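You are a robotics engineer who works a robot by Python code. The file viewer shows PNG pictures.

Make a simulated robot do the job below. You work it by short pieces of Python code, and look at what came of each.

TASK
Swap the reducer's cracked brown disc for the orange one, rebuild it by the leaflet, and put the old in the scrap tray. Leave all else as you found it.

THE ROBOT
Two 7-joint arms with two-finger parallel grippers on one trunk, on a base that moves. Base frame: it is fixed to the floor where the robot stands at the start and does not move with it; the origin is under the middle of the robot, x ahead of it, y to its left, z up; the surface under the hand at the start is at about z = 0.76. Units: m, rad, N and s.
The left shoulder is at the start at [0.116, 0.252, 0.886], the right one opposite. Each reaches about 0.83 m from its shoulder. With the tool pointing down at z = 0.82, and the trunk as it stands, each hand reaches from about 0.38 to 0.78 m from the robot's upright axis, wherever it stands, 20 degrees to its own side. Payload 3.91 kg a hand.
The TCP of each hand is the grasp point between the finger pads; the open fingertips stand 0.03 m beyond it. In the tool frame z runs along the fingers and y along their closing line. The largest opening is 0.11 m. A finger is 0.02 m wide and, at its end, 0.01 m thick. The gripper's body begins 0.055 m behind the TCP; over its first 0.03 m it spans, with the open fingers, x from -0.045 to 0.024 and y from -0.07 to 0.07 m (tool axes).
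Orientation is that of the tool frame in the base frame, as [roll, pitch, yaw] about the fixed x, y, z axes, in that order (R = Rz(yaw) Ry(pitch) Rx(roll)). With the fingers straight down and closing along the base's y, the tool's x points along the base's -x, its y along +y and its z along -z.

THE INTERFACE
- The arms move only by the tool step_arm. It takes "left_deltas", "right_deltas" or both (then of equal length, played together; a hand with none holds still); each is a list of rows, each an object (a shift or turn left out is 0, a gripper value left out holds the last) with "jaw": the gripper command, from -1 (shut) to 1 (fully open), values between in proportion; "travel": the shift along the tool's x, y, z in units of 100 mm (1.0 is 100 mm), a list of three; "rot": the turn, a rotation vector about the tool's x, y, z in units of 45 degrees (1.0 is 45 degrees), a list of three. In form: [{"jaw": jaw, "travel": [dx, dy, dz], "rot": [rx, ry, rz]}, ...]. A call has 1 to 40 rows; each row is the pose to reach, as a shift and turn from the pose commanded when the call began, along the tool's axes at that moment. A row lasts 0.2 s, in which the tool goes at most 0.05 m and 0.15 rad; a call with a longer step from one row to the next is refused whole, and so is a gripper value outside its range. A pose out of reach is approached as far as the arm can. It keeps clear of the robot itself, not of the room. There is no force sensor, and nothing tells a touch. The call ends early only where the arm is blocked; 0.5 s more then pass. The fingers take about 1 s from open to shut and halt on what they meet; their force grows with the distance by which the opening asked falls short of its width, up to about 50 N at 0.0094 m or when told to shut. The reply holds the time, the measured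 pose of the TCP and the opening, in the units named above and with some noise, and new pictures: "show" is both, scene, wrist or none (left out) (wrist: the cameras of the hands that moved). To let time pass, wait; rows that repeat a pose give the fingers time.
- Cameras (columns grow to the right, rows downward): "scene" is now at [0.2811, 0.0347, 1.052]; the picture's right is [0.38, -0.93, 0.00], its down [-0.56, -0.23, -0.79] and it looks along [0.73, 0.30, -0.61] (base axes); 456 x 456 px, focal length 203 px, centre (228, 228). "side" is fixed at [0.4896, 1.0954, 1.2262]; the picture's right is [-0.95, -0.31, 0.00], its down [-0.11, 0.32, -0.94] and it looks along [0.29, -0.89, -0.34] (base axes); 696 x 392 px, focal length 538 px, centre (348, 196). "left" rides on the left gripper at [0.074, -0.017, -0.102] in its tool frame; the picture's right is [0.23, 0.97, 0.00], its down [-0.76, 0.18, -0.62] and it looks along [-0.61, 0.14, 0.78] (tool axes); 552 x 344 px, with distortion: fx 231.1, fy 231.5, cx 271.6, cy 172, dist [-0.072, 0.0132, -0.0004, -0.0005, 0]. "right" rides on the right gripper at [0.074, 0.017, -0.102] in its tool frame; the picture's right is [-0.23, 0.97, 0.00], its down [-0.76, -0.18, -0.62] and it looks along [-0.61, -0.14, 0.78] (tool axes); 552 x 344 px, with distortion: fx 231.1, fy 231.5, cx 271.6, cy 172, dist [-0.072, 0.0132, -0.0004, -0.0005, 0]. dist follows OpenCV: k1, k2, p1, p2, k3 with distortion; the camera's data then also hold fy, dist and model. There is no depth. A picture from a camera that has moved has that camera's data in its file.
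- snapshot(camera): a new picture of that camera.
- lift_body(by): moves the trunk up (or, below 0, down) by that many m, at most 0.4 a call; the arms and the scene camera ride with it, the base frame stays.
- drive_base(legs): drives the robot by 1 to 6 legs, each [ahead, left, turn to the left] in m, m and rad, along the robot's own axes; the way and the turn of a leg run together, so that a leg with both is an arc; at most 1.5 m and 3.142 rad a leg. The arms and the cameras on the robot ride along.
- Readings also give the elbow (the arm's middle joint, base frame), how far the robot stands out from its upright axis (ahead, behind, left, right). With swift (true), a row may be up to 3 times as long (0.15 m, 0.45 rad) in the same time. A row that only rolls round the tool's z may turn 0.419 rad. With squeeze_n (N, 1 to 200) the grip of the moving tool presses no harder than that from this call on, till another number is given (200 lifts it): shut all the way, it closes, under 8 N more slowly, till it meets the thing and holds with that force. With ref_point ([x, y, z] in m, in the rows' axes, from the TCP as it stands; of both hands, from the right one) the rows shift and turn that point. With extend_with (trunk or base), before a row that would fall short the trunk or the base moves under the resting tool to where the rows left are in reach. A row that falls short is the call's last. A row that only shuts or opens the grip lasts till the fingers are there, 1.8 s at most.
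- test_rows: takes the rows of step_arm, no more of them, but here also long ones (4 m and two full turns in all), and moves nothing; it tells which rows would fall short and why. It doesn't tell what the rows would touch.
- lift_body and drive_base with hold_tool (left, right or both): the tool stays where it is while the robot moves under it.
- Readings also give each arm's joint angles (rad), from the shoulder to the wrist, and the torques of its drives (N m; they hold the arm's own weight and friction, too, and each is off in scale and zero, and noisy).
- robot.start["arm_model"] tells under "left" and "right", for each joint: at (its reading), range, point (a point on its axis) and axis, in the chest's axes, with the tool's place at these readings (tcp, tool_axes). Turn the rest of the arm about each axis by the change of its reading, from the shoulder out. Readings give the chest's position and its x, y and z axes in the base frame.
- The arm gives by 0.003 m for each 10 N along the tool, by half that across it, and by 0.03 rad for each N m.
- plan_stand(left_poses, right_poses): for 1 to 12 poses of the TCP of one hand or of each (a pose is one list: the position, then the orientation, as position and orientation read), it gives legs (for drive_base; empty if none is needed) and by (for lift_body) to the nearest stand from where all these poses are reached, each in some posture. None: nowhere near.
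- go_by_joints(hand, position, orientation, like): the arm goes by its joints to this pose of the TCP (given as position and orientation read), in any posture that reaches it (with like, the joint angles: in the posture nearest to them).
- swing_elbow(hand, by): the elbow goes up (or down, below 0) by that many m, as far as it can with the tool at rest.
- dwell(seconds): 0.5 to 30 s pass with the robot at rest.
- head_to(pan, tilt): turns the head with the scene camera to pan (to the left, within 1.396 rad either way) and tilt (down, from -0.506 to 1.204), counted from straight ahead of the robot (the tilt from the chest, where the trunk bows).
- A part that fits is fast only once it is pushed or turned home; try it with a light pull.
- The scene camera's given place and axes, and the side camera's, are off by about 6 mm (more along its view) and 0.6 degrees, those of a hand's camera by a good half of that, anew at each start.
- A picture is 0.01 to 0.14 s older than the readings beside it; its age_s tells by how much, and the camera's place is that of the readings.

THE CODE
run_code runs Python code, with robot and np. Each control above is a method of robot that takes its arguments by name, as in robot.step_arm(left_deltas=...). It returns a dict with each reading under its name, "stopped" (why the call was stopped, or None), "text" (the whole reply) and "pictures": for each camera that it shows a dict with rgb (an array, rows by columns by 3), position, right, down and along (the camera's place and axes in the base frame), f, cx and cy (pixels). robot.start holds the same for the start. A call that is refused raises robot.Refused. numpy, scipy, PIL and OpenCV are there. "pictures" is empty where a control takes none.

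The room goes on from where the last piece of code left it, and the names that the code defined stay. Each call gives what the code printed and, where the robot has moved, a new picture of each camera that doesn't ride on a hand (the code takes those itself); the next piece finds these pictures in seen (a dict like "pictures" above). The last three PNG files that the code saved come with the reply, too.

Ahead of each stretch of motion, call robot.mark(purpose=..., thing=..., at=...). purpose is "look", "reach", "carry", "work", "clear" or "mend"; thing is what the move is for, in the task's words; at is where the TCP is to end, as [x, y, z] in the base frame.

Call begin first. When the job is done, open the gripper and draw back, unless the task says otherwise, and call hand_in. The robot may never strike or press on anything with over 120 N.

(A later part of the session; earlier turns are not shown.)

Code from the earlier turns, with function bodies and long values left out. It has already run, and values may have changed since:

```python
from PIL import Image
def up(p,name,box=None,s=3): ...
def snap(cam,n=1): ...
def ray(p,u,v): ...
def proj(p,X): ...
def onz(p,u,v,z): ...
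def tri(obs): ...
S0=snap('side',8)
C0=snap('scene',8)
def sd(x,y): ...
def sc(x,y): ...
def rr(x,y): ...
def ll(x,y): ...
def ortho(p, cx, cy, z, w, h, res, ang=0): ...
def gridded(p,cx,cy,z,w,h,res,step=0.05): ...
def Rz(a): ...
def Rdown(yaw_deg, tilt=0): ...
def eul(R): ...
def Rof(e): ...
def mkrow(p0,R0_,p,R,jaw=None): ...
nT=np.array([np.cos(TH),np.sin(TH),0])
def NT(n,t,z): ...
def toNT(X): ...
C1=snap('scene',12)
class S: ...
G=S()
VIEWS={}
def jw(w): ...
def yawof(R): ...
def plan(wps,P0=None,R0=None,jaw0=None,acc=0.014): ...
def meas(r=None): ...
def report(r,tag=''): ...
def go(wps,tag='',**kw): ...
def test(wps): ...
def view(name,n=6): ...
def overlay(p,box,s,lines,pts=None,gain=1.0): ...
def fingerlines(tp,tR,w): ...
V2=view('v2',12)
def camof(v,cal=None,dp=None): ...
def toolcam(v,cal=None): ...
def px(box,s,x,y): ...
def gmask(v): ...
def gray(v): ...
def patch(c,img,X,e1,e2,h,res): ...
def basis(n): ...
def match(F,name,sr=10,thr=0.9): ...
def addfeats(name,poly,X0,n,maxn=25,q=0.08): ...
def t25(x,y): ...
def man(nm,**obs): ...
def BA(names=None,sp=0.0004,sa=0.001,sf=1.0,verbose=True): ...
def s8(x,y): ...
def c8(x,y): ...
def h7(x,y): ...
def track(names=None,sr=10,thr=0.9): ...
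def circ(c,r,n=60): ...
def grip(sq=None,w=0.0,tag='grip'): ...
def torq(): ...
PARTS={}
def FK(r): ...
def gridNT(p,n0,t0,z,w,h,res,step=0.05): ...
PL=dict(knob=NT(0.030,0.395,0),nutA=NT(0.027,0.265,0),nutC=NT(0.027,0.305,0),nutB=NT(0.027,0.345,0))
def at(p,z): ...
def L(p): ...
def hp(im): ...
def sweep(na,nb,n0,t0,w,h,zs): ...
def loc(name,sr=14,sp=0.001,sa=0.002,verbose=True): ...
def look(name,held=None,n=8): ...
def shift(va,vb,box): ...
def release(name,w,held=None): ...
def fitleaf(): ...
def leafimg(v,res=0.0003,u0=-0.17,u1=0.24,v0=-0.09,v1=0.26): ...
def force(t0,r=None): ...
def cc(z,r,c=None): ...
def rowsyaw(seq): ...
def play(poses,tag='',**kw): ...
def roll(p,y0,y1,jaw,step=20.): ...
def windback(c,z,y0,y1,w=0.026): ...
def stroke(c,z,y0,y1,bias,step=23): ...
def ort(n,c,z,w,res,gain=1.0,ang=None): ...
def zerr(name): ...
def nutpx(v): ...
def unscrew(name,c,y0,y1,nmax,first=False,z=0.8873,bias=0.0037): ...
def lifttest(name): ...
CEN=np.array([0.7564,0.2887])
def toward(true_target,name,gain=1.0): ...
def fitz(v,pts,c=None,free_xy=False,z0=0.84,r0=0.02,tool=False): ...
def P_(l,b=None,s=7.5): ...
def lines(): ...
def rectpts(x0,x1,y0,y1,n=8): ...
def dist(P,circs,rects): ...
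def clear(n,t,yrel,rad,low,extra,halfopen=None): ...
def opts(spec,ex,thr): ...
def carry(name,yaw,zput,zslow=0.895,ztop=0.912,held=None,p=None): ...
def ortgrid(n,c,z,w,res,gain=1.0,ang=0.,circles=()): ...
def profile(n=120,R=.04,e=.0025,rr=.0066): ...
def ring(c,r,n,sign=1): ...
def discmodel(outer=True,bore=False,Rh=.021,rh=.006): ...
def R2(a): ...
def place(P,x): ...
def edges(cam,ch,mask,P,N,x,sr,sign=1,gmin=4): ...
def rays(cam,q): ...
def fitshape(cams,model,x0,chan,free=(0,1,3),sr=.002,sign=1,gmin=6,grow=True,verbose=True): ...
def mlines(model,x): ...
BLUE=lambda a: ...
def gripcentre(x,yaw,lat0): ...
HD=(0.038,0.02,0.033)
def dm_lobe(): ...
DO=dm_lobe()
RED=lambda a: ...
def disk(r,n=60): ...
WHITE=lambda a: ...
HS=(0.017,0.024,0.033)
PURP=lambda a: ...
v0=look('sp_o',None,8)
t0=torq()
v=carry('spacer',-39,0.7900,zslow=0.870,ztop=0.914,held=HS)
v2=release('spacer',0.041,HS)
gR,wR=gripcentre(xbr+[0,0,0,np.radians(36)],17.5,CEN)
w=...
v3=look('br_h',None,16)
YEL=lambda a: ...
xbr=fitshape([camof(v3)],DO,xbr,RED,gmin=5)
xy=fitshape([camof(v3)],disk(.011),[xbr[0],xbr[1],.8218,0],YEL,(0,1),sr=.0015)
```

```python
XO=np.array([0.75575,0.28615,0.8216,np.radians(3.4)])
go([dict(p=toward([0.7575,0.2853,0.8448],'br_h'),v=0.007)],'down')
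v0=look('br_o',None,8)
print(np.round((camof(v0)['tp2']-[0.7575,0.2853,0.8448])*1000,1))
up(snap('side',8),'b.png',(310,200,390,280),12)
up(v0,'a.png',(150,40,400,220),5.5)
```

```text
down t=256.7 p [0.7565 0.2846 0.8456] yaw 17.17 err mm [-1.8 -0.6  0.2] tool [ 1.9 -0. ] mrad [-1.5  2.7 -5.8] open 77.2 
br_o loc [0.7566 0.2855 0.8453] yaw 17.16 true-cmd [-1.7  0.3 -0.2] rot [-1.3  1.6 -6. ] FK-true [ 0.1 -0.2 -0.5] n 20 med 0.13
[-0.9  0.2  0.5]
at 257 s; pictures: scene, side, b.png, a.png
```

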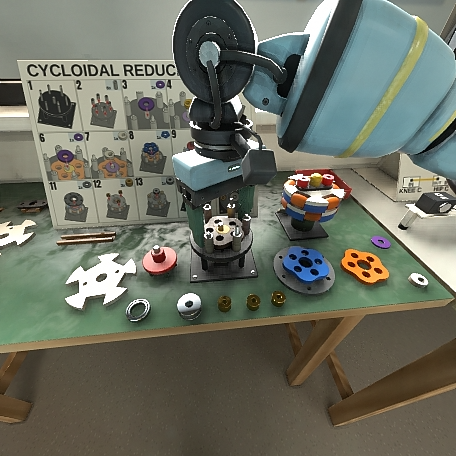

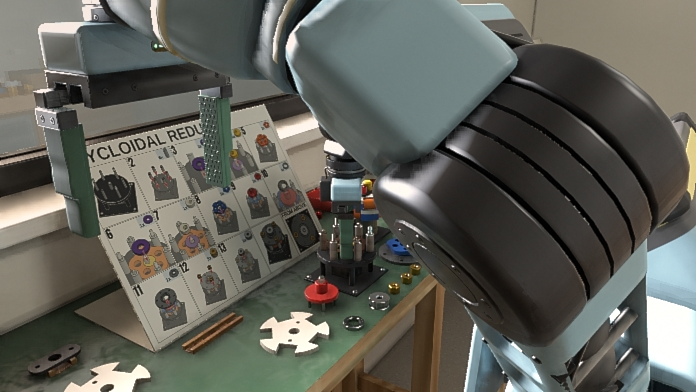

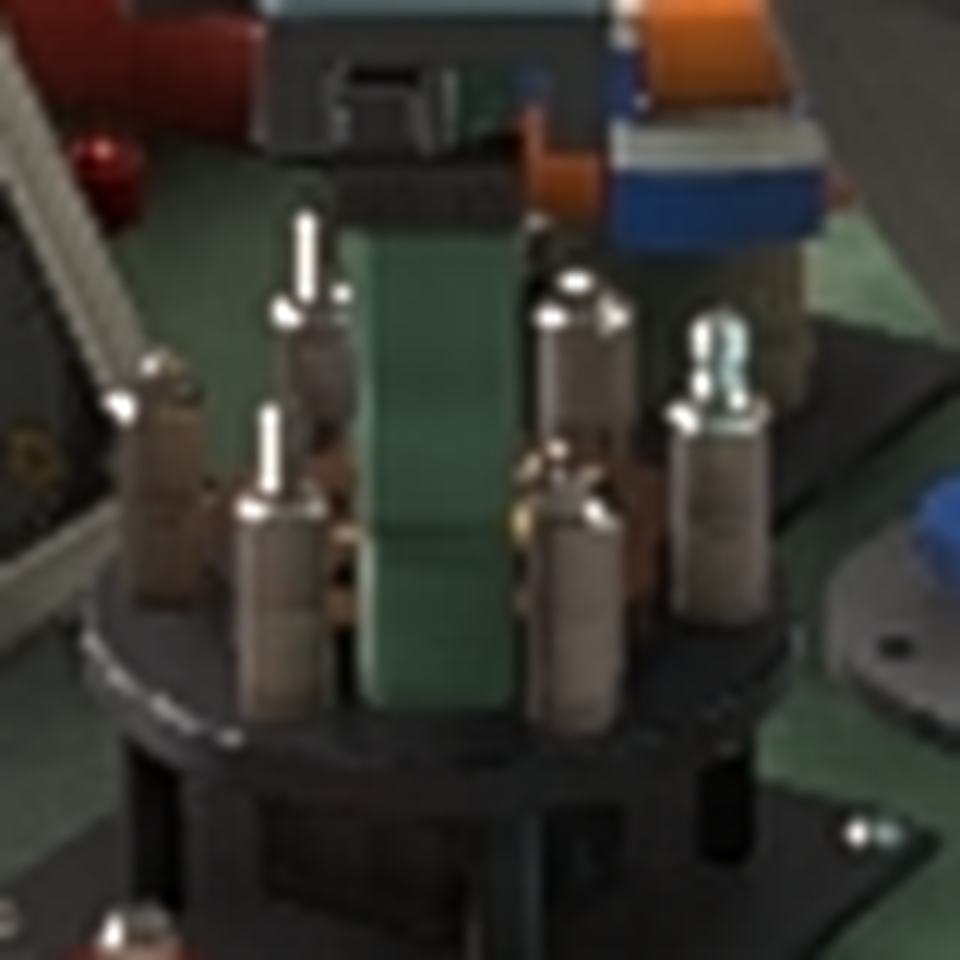

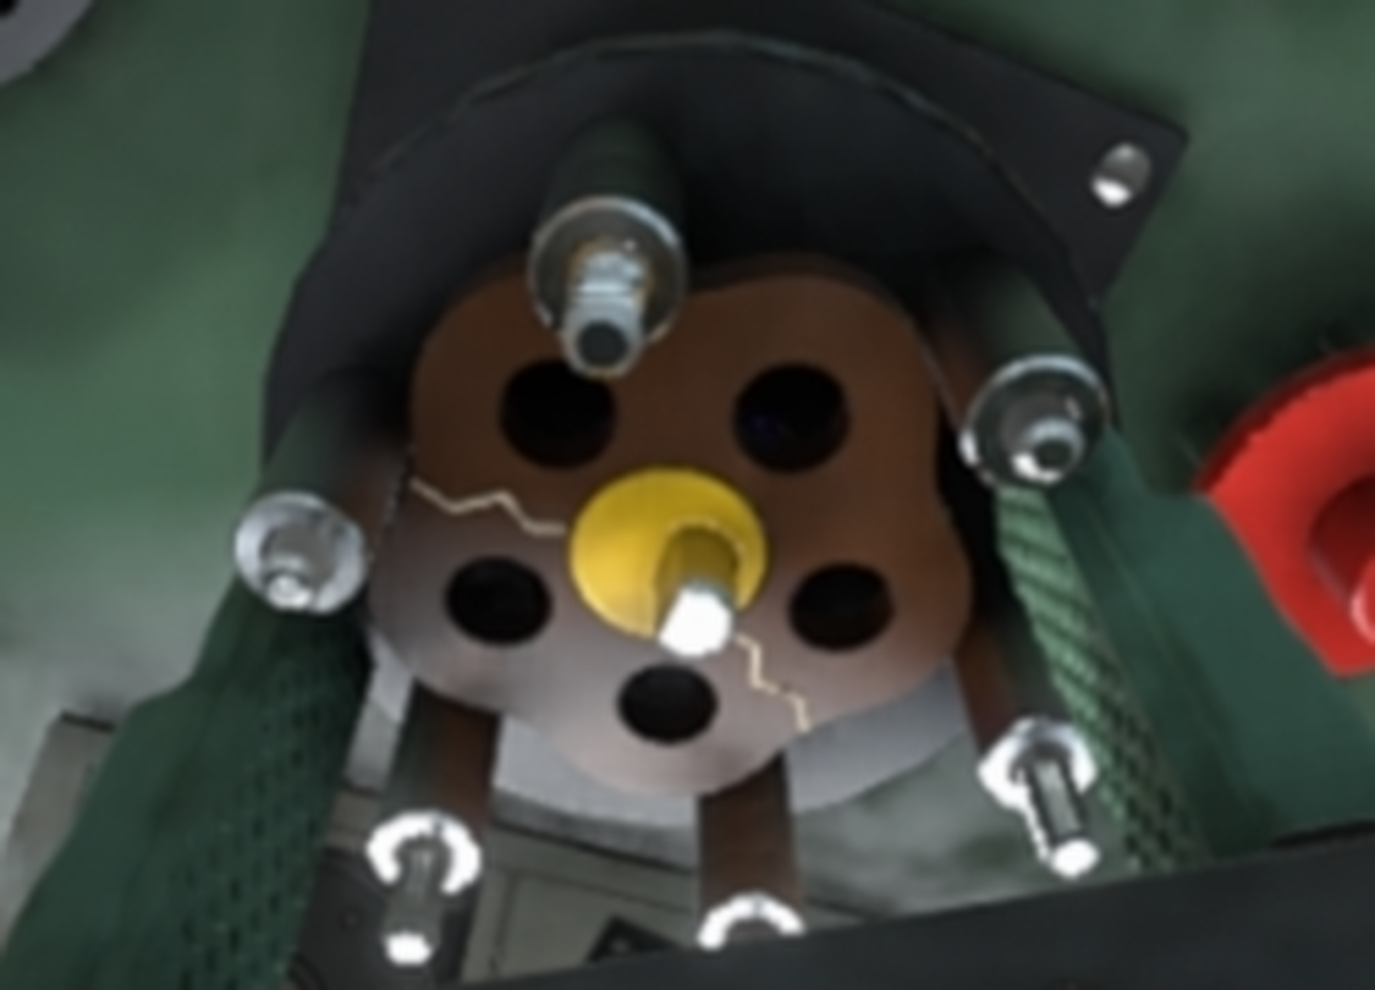

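```python
go([dict(p=G.P+[0.0009,0.0,-0.0003],v=0.003)],'adj')
grip(18); t0=torq()
v=look('br_g',HD,12); xr3=fitshape([camof(v)],DO,xbr,RED,gmin=5)
PARTS['brown']=dict(label='brown disc',g='br_g',w=G.last['right_opening'])
robot.mark(purpose='carry',thing='brown disc',at=L(NT(0.30,0.055,0.795)))
go([dict(p=G.P+[0,0,0.011],v=0.003)],'lift'); v2=look('br_p',HD,12); print(force(t0))
Image.fromarray(np.hstack([overlay(x,(190,60,350,210),4.4,[],gain=1.4) for x in(camof(v),camof(v2))])).save('a.png')
c2=camof(V2)
print('rear edge',toNT(onz(c2,*t25(100,598),.76)),toNT(onz(c2,*t25(240,592),.76)),toNT(onz(c2,*t25(1330,614),.76)))
up(V2,'b.png',(0,150,180,290),7)
up(VIEWS['nutC_o'],'c.png',(440,0,552,200),6)
```

```text
adj t=257.3 p [0.7591 0.2867 0.8447] yaw 17.17 err mm [-0.1  1.5 -0.4] tool [-0.4  1.5] mrad [-1.8  3.6 -5.8] open 77.2 
grip t=258.7 p [0.7592 0.2867 0.8447] yaw 17.62 err mm [ 0.   1.5 -0.4] tool [-0.5  1.4] mrad [-0.3  3.   2.2] open 67.7 
br_g loc [0.7591 0.2863 0.8447] yaw 17.59 true-cmd [-0.   1.1 -0.4] rot [-0.2  2.2  1.5] FK-true [-0.5 -0.6  0.3] n 22 med 0.14
fit xyz [0.7553 0.2866 0.8216] ang 3.88 grow [-0.13 -0.23] n [176] med 0.14
lift t=260.0 p [0.7602 0.2858 0.8558] yaw 17.62 err mm [ 1.   0.6 -0.3] tool [-1.2  0.3] mrad [-0.3  3.   2.2] open 67.7 
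br_p loc [0.7591 0.2853 0.8554] yaw 17.60 true-cmd [-0.1  0.1 -0.7] rot [-0.5  2.5  1.8] FK-true [-0.7  1.5  0.1] n 24 med 0.14
[-0.8 -0.2  0.5]
rear edge [ 0.4527 -0.1433  0.76  ] [ 0.4347 -0.0075  0.76  ] [0.4512 0.9362 0.76  ]
at 260 s; pictures: scene, side, a.png, b.png, c.png
```

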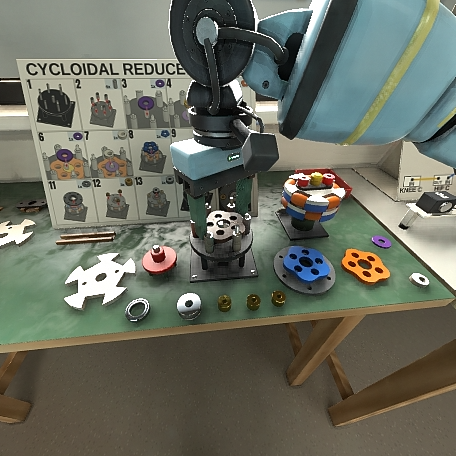

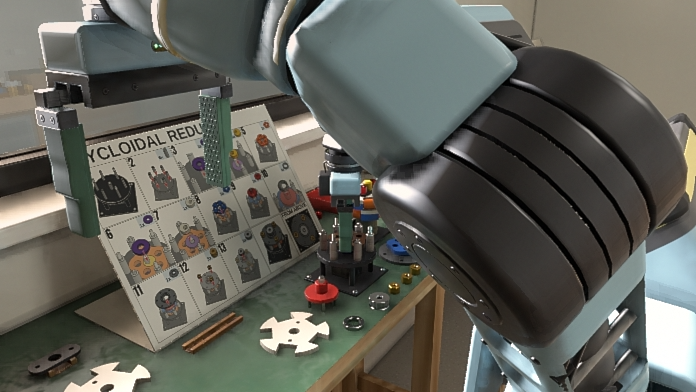

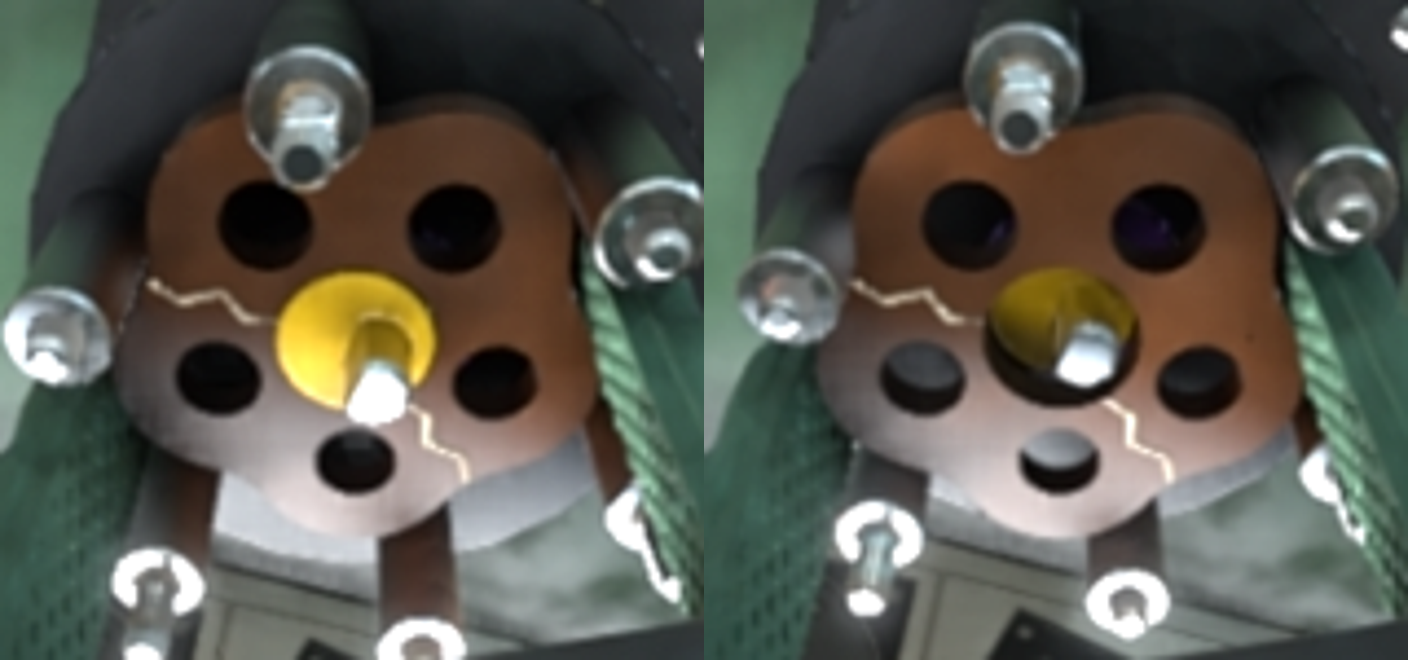

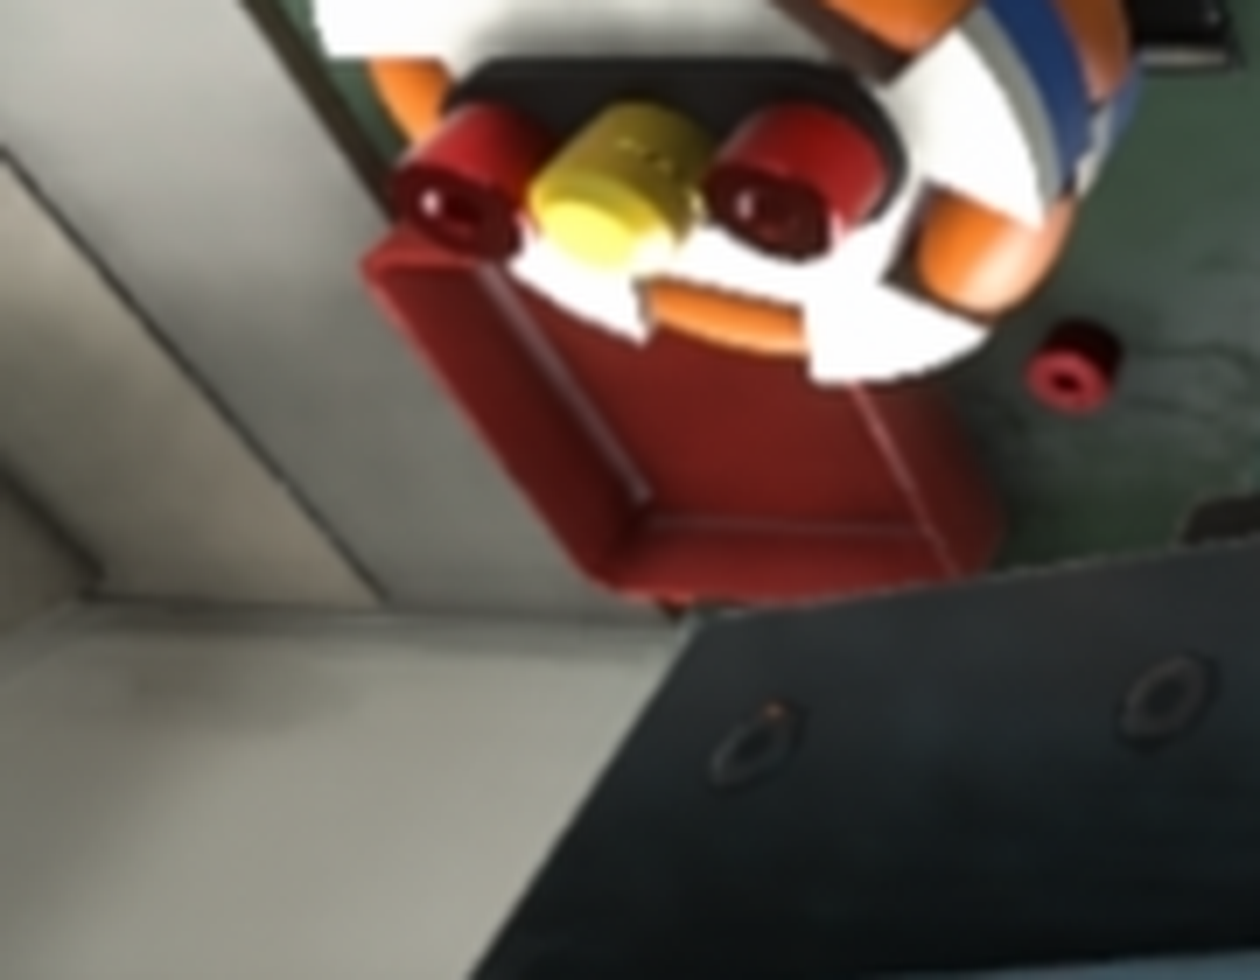

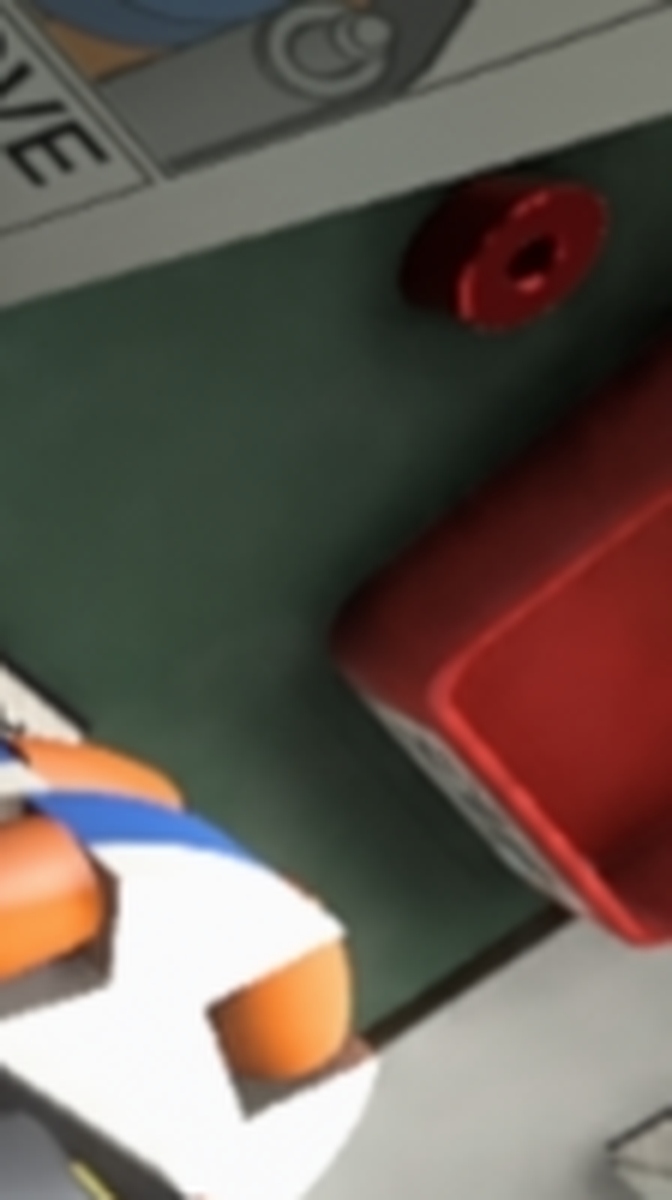

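```python
cN=camof(VIEWS['nutC_o'])
FR,e=tri([(c2,*px((0,150),7,362,268)),(cN,*px((440,0),6,632,943))]);print(toNT(FR),e)
zr=FR[2]
print('FL',toNT(onz(cN,*px((440,0),6,432,695),zr)),'FL foot',toNT(onz(cN,*px((440,0),6,330,640),.76)))
print('RR',toNT(onz(c2,*px((0,150),7,598,592),zr)),'RL',toNT(onz(c2,*px((0,150),7,968,597),zr)),'floor RR',toNT(onz(c2,*px((0,150),7,650,512),.762)))
print('red nut',toNT(tri([(c2,*px((0,150),7,1068,381)),(cN,*px((440,0),6,533,257))])[0]))
print('walker leaflet',toNT(onz(c2,*px((0,150),7,3,148),.76)),toNT(onz(c2,*px((0,150),7,385,600),.76)))
# sill from the side and first scene picture
print('sill',[toNT(onz(S0,u,v,z)) for z in(0.9,0.93) for u,v in((330,150),)])
for y in(-104,-90,76):
    print(y,robot.test_rows(right_deltas=[mkrow(G.P,G.R,p,Rdown(yy)) for p,yy in((at(CEN,.92),17),(NT(.3,.058,.92),y),(NT(.3,.058,.795),y))])['text'])
up(C0,'a.png',(280,100,400,230),8)
```

```text
[0.2726 0.017  0.7894] [array([ 1.41, -1.13]), array([2.47, 1.07])]
FL [0.2738 0.1114 0.7894] FL foot [0.2753 0.1036 0.76  ]
RR [0.3871 0.012  0.7894] RL [0.3825 0.1134 0.7894] floor RR [0.3883 0.009  0.762 ]
red nut [0.3215 0.1508 0.7718]
walker leaflet [ 0.268  -0.0964  0.76  ] [ 0.4372 -0.0997  0.76  ]
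sill [array([0.3508, 0.0513, 0.9   ]), array([0.2882, 0.1439, 0.93  ])]
-104 every row is in reach
-90 right hand would fall short: row 2 (row 2: the arm is stretched; short by 0.004 m and 0.017 rad; another posture of the arm reaches the last pose; with extend_with the robot looks for a place from which the rows are in reach)
76 right hand would fall short: row 2, 3 (row 2: joint 6, 7 at its end (1 is at the shoulder); short by 0.227 m and 0.698 rad; another posture of the arm reaches the last pose; with extend_with the robot looks for a place from which the rows are in reach)
at 260 s; pictures: scene, side, a.png
```

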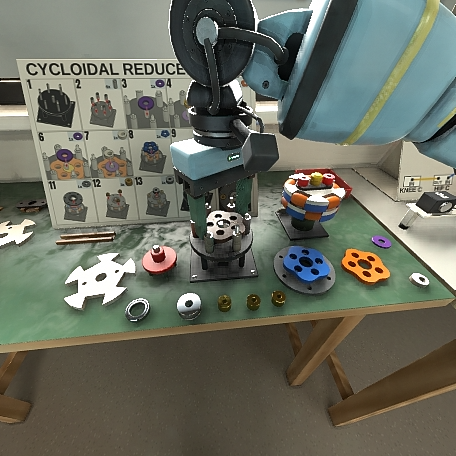

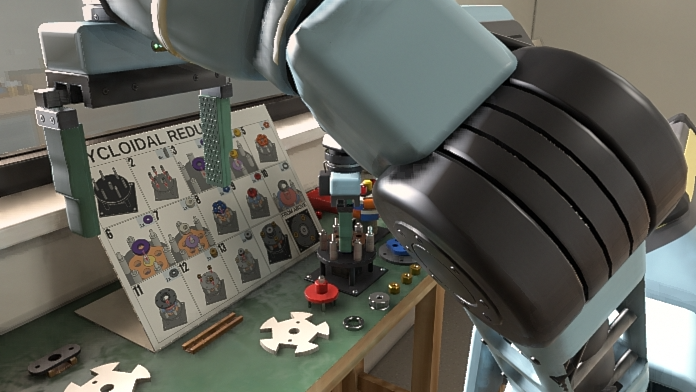

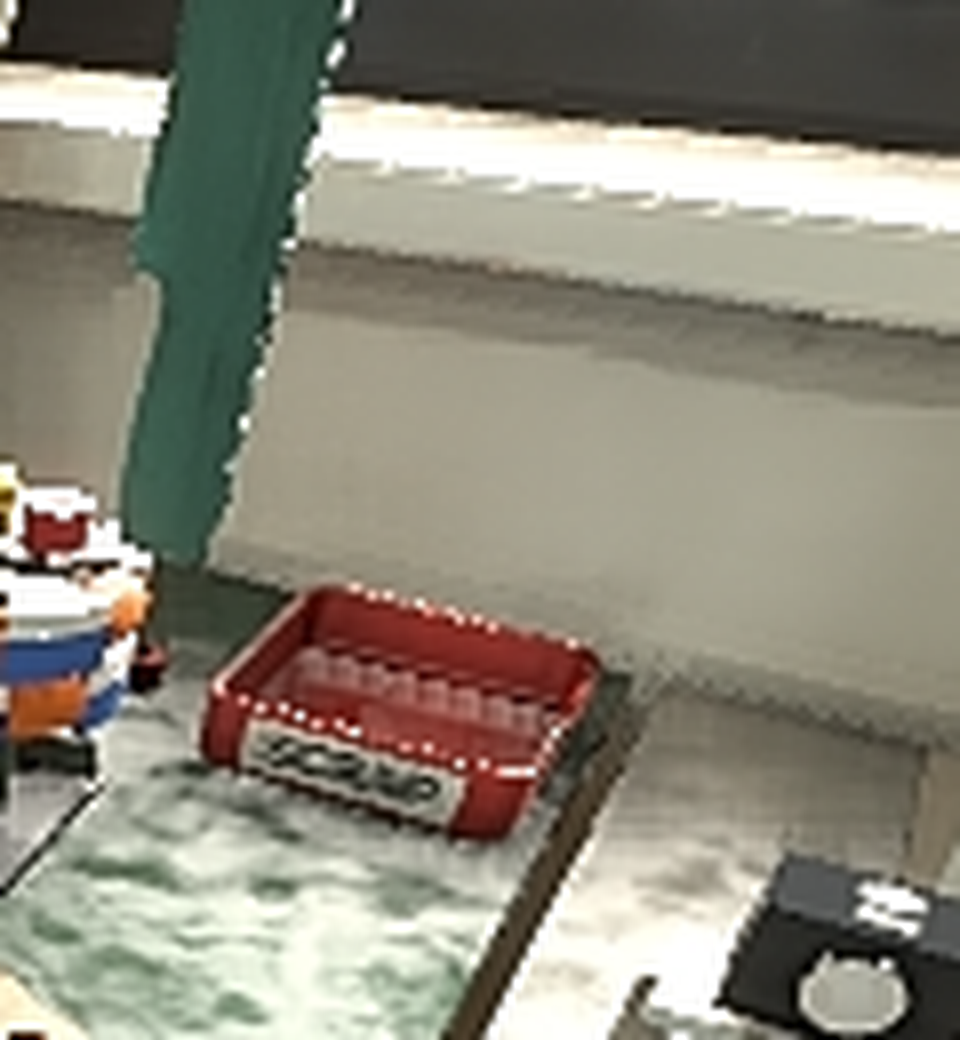

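```python
def tline(n,z,t0=-0.2,t1=0.9): return np.array([NT(n,t,z) for t in np.linspace(t0,t1,40)])
S0x=dict(S0);S0x['cx']-=1;S0x['cy']-=4.5
C0x=dict(C0);C0x['cx']-=1.5;C0x['cy']-=3.5
Cn=snap('scene',6);C1x=dict(C1);C1x['cx']-=2.5;C1x['cy']-=5
def nz(cam,u,v):
    d=ray(cam,u,v);o=toNT(cam['position']);dn=d@nT
    return [(n,round(float(o[2]+d[2]*(n-o[0])/dn),3)) for n in(.40,.42,.44,.46)]
print('C0 top',nz(C0x,355,124),'bot',nz(C0x,355,135.3))
ls=[tline(.42,.915),tline(.42,.885),tline(.45,.76)]
Image.fromarray(overlay(S0x,(260,90,400,230),8,ls)).save('a.png')
Image.fromarray(overlay(C1x,(250,70,410,200),7,ls)).save('b.png')
Image.fromarray(overlay(camof(V2),(0,200,140,344),7,[tline(.42,.915,-.3,.1),tline(.42,.885,-.3,.1),tline(.45,.76,-.3,.1)])).save('c.png')
```

```text
C0 top [(0.4, 0.937), (0.42, 0.933), (0.44, 0.93), (0.46, 0.927)] bot [(0.4, 0.91), (0.42, 0.906), (0.44, 0.902), (0.46, 0.897)]
at 260 s; pictures: a.png, b.png, c.png
```

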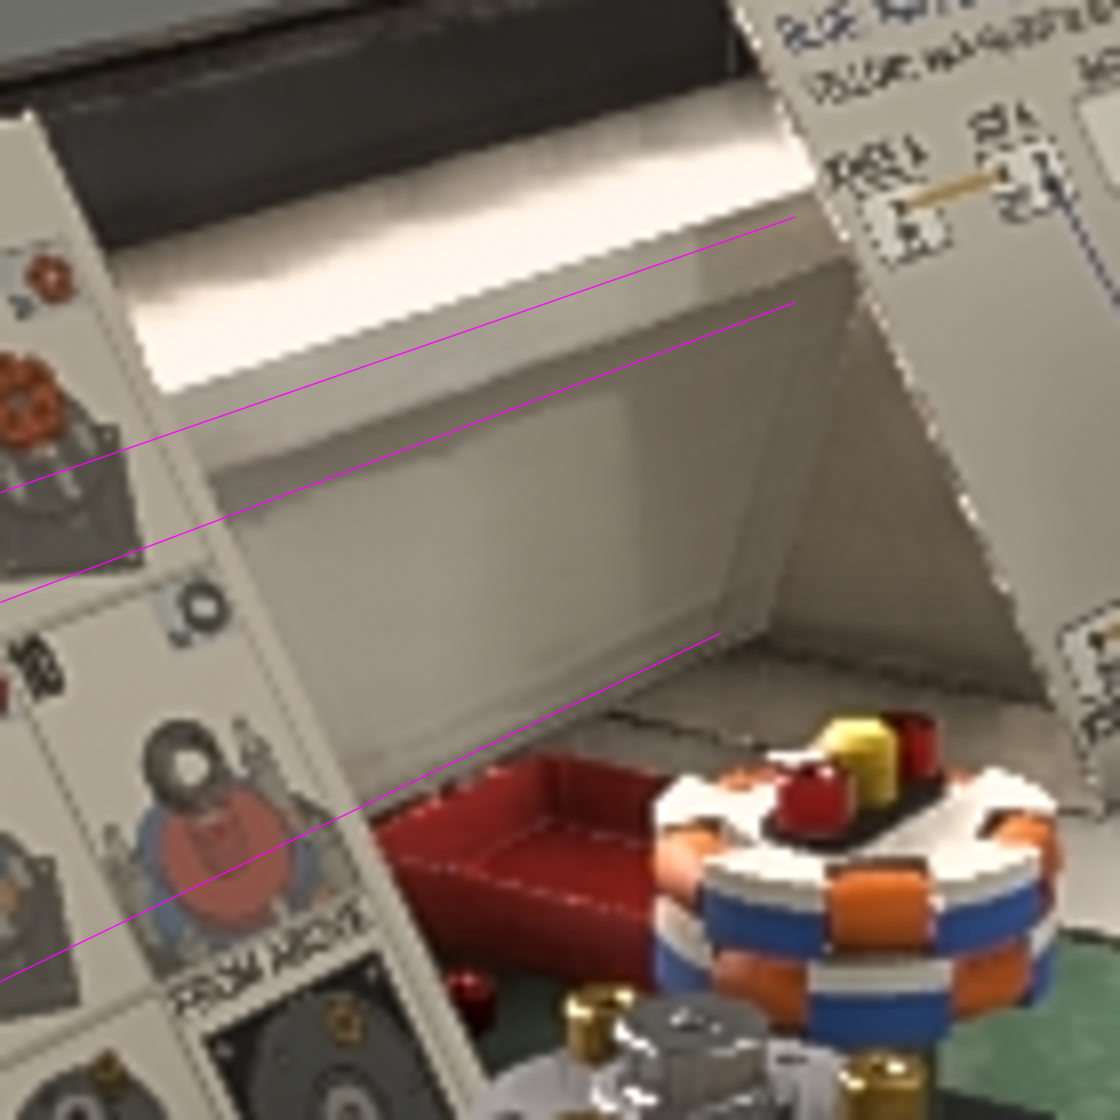

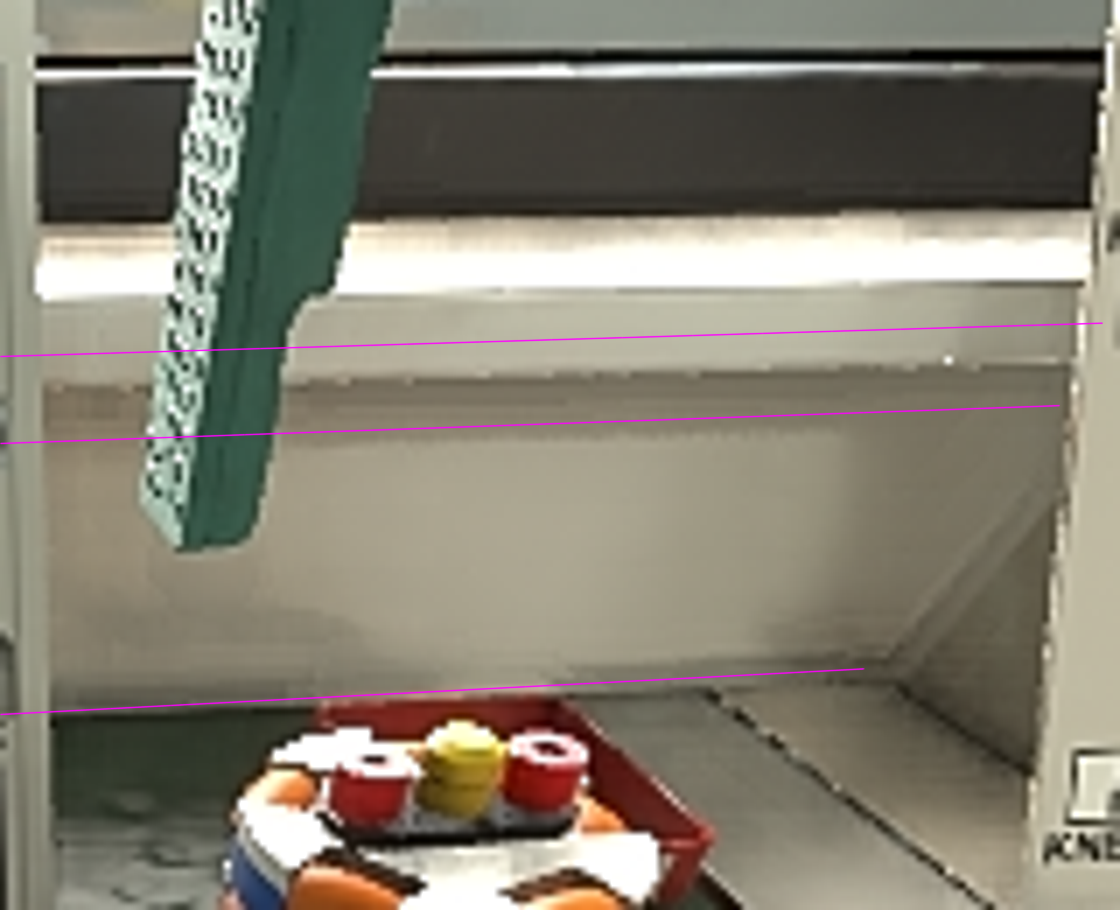

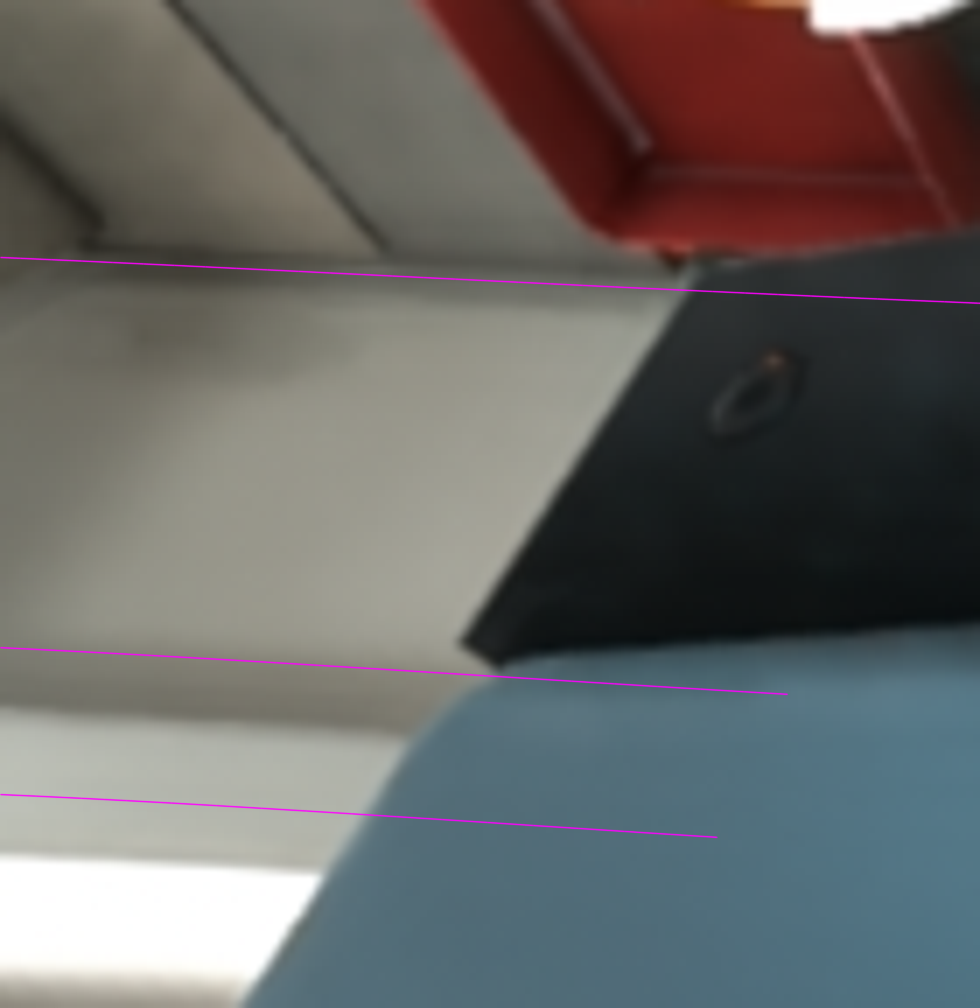

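```python
def tool_of(v,X): c=camof(v); return c['tR2'].T@(np.array(X[:3])-c['tp2'])
ob=tool_of(VIEWS['br_g'],xr3);print(ob)
def wtray(zend): return [dict(p=at(G.P,0.880),v=0.006),dict(p=at(G.P,0.922),v=0.015,r=0.01),dict(p=NT(0.255,0.075,0.922),yaw=-55,r=0.03,v=0.035),dict(p=NT(0.320,0.061,0.852),yaw=-59,r=0.01,v=0.025),dict(p=NT(0.320,0.061,zend),v=0.02)]
test(wtray(0.795))
```

```text
[0.0035 0.0015 0.0232]
24 every row is in reach
at 260 s; pictures: scene, side
```

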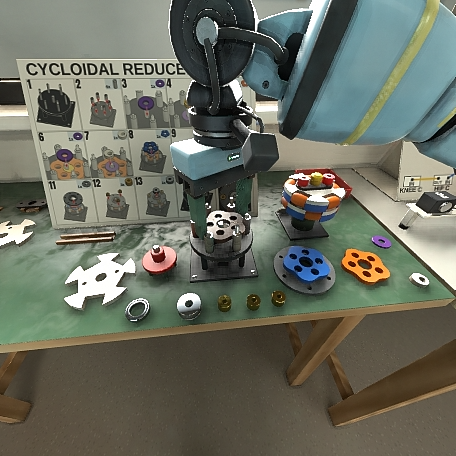

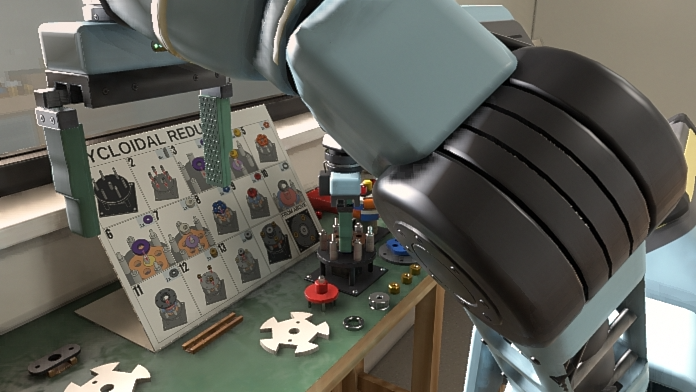

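```python
go(wtray(0.830),'over tray')
v=look('tray_h',HD,8); print(torq(),toNT(camof(v)['tp2']),G.last['chest position'])
up(v,'a.png',None,2.5)
Image.fromarray(gridNT(camof(v),0.33,0.06,0.789,0.22,0.22,0.0002,0.02)).save('b.png')
Image.fromarray(np.hstack([overlay(snap('side',8),(280,110,400,230),6,[],gain=1.2),overlay(snap('scene',8),(260,90,380,210),6,[])])).save('c.png')
```

```text
over tray t=264.9 p [ 0.8791 -0.0304  0.8279] yaw -59.11 err mm [ 0.8 -1.2 -2.1] tool [-1.4  0.1] mrad [-2.8 -1.2 -1.8] open 67.7 
few features 0
tray_h loc [ 0.8791 -0.0304  0.8279] yaw -59.11 true-cmd [ 0.8 -1.2 -2.1] rot [-2.8 -1.2 -1.8] FK-true [-1.4  0.5 -0.3] n 0 med -1.00
[25.44 -1.61  4.08  1.61  0.1   0.28  0.13] [0.3211 0.0601 0.8279] [0.3396, 0.426, 0.8985]
at 265 s; pictures: scene, side, a.png, b.png, c.png
```

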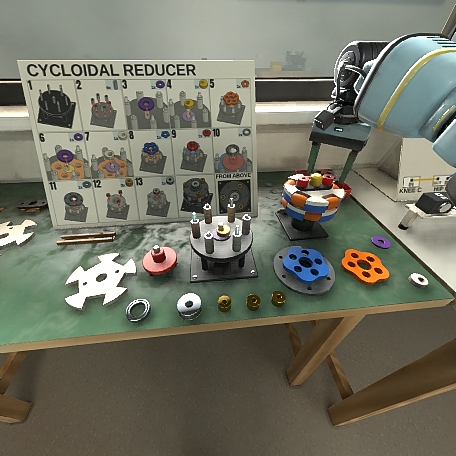

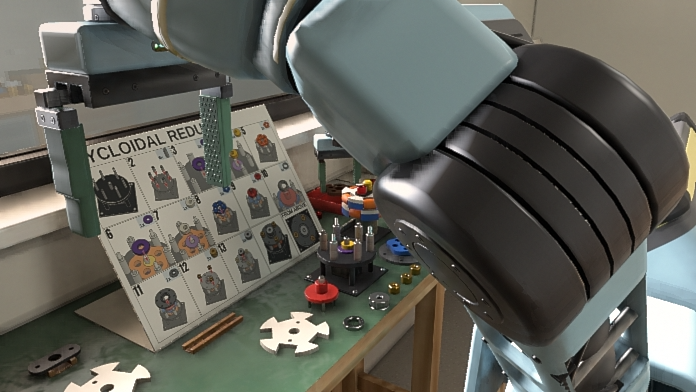

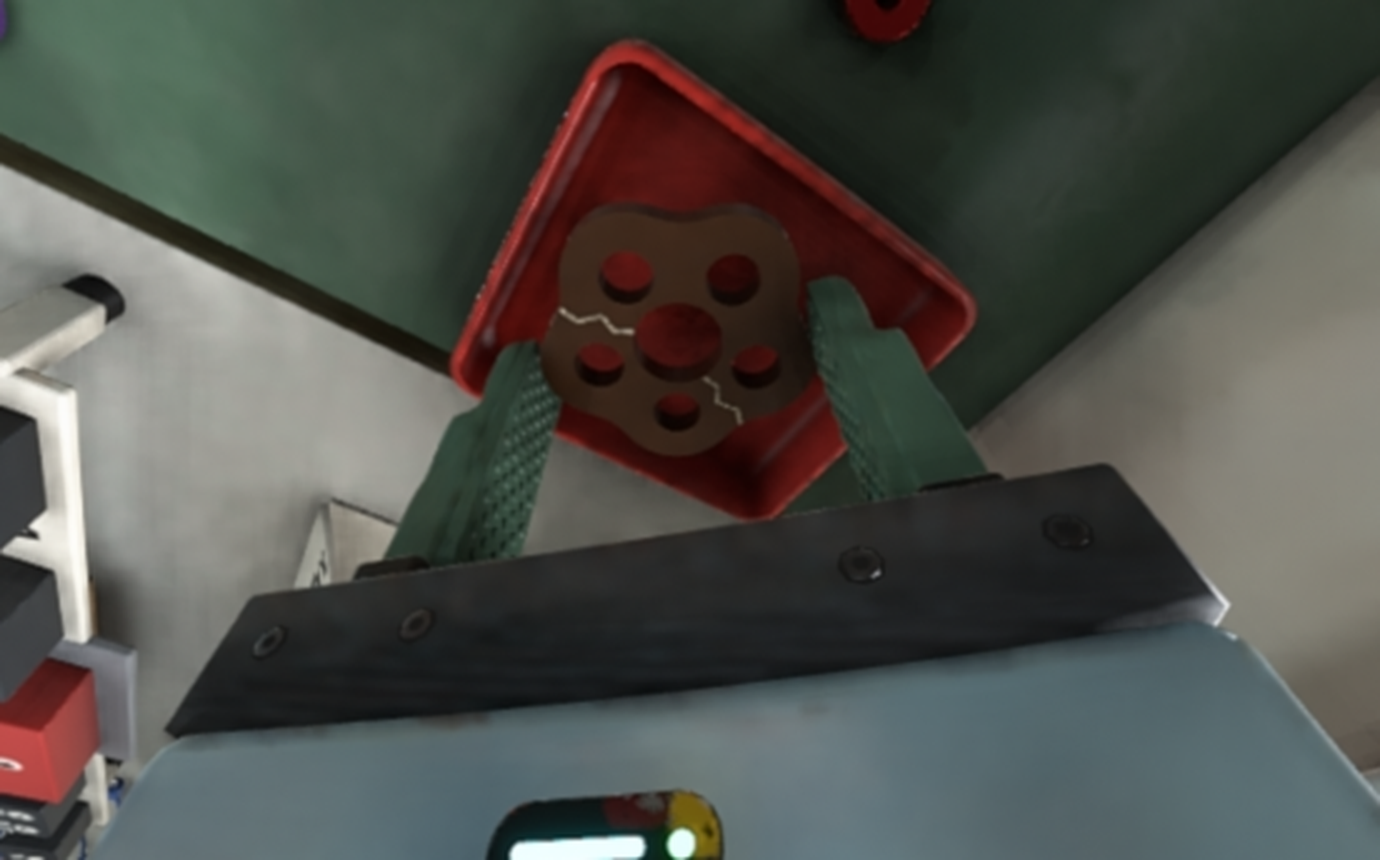

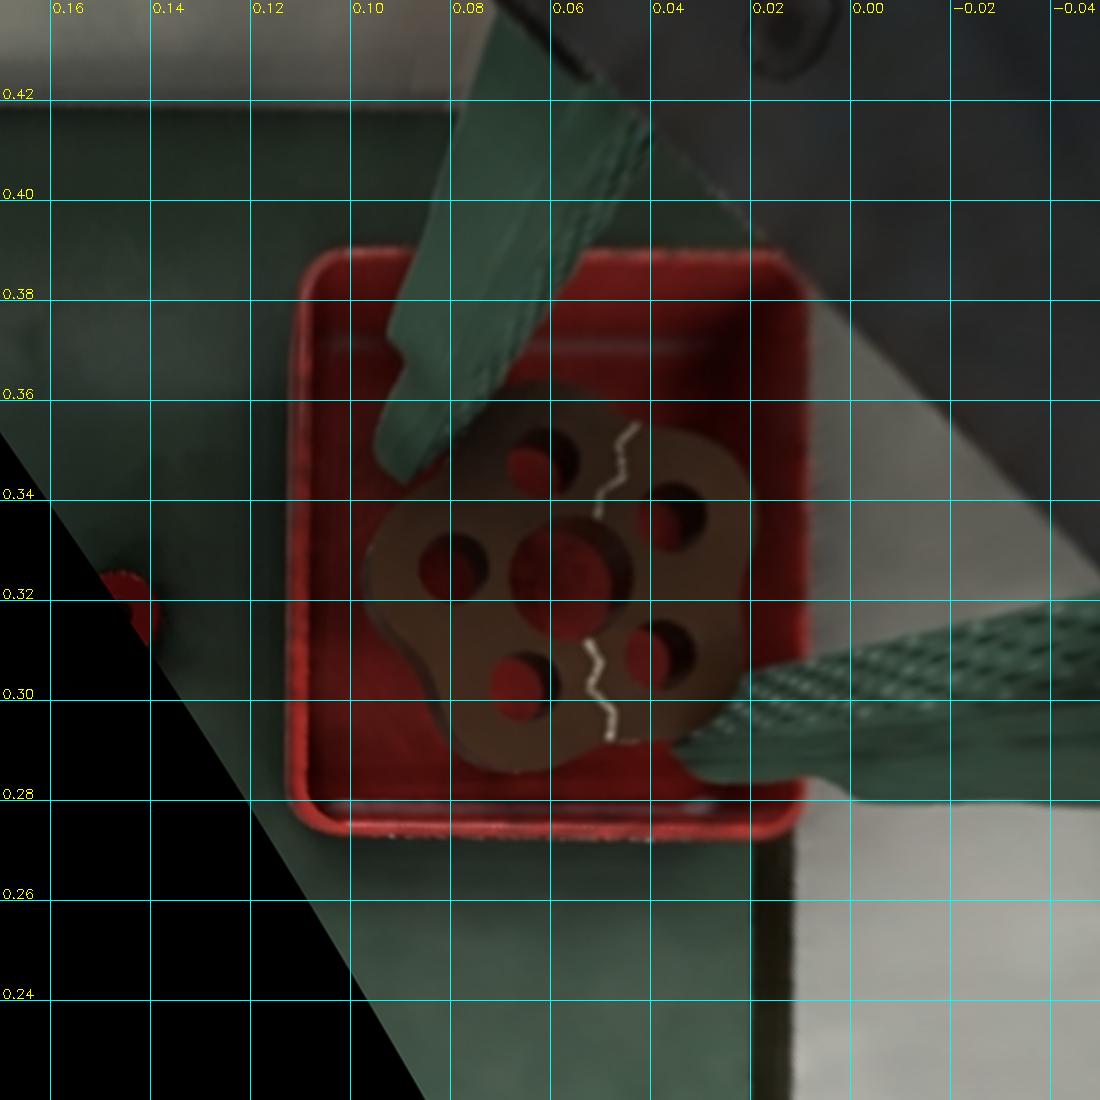

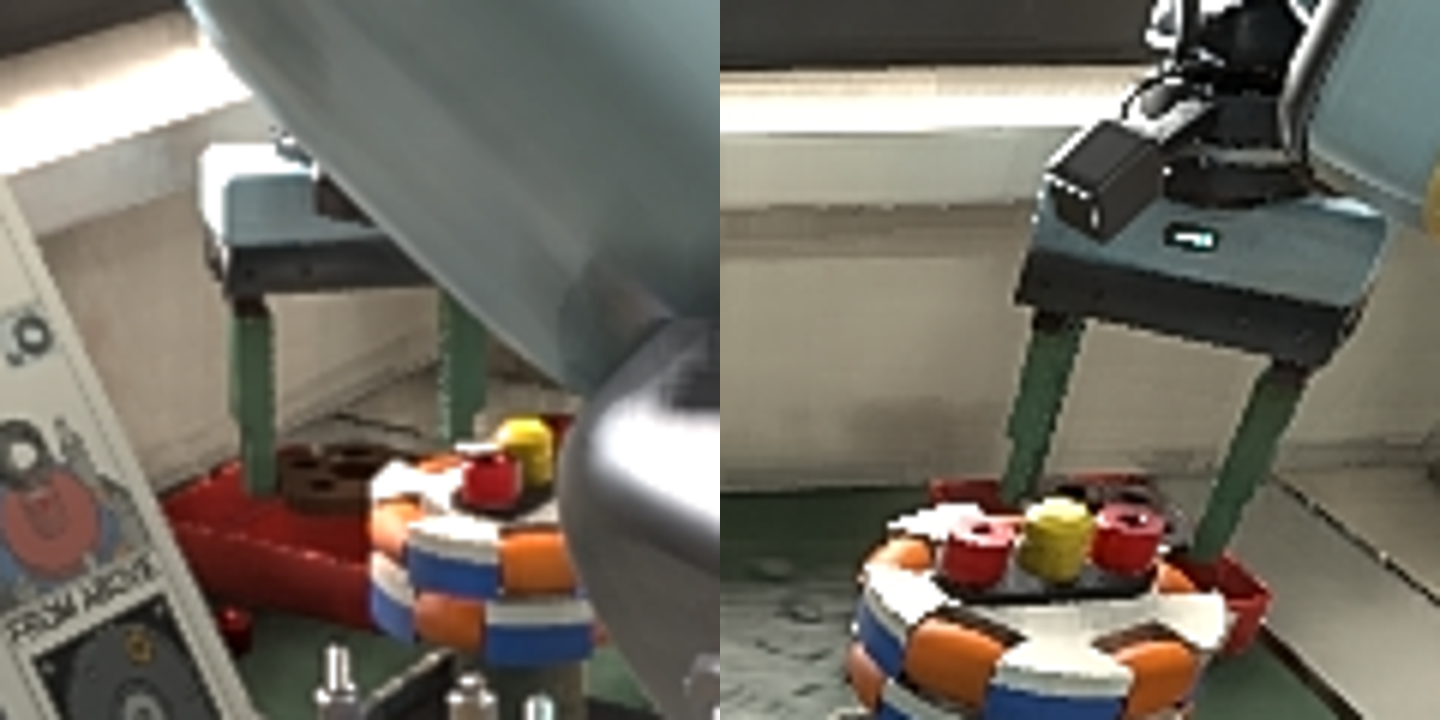

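```python
print(G.P, toNT(G.P), G.jaw)
print(sorted(VIEWS.keys()))
print({k:(list(v.keys())) for k,v in PARTS.items()})
```

```text
[ 0.8783 -0.0292  0.83  ] [0.32  0.061 0.83 ] -1.0
['bearing_d', 'bearing_r', 'blue_d', 'blue_g', 'blue_h', 'blue_o', 'blue_p', 'blue_r', 'br_g', 'br_h', 'br_o', 'br_p', 'brg_g', 'brg_h', 'brg_o', 'brg_p', 'cam_d', 'cam_g', 'cam_h', 'cam_o', 'cam_p', 'cam_r', 'car_g', 'car_h', 'car_o', 'car_p', 'carrier_d', 'carrier_r', 'cov_d', 'cov_g', 'cov_o', 'cov_o2', 'cov_p', 'cover_r', 'knob_g', 'knob_p', 'knob_r', 'knob_t', 'nutA_d', 'nutA_f', 'nutA_g', 'nutA_o', 'nutA_r', 'nutB_d', 'nutB_f', 'nutB_g', 'nutB_g2', 'nutB_g3', 'nutB_o', 'nutB_o2', 'nutB_p', 'nutB_p2', 'nutB_r', 'nutB_t', 'nutB_u1', 'nutB_u2', 'nutB_u3', 'nutB_u4', 'nutC_d', 'nutC_f', 'nutC_g', 'nutC_o', 'nutC_r', 'sp_g', 'sp_h', 'sp_o', 'sp_p', 'spacer_d', 'spacer_r', 'tmp', 'tray_h', 'v1', 'v2', 'v3', 'v4', 'v5', 'v6']
{'knob': ['cmd', 'meas', 'w', 'put'], 'nutB': ['cmd', 'w', 'label', 'in', 'put'], 'nutA': ['label', 'in', 'put'], 'nutC': ['label', 'in', 'put'], 'cover': ['label', 'g', 'w', 'put'], 'bearing': ['label', 'g', 'w', 'put'], 'carrier': ['label', 'g', 'w', 'put'], 'blue': ['label', 'g', 'w', 'put'], 'cam': ['label', 'g', 'w', 'put'], 'spacer': ['label', 'g', 'w', 'put'], 'brown': ['label', 'g', 'w']}
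at 265 s; pictures: none, as the robot has not moved
```

```python
tgt=NT(0.322,0.061,0.7945)
robot.mark(purpose='carry',thing='cracked brown disc',at=L(tgt))
t0=torq()
go([dict(p=NT(0.322,0.061,0.803),v=0.015),dict(p=tgt,v=0.004)],'brown down')
print(toNT(meas()[0]),force(t0))
v=view('brown_d',6); up(v['rgb'] if 'rgb' in v else v['pic']['rgb'],'a.png',None,2)
```

```text
brown down t=266.1 p [ 0.8818 -0.0292  0.7946] yaw -59.05 err mm [1.6 0.5 0.1] tool [-0.4  1.6] mrad [ 1.  -3.6 -0.8] open 67.7 
[0.3234 0.0619 0.7946] [ 0.3  0.2 -2. ]
at 266 s; pictures: scene, side, a.png
```

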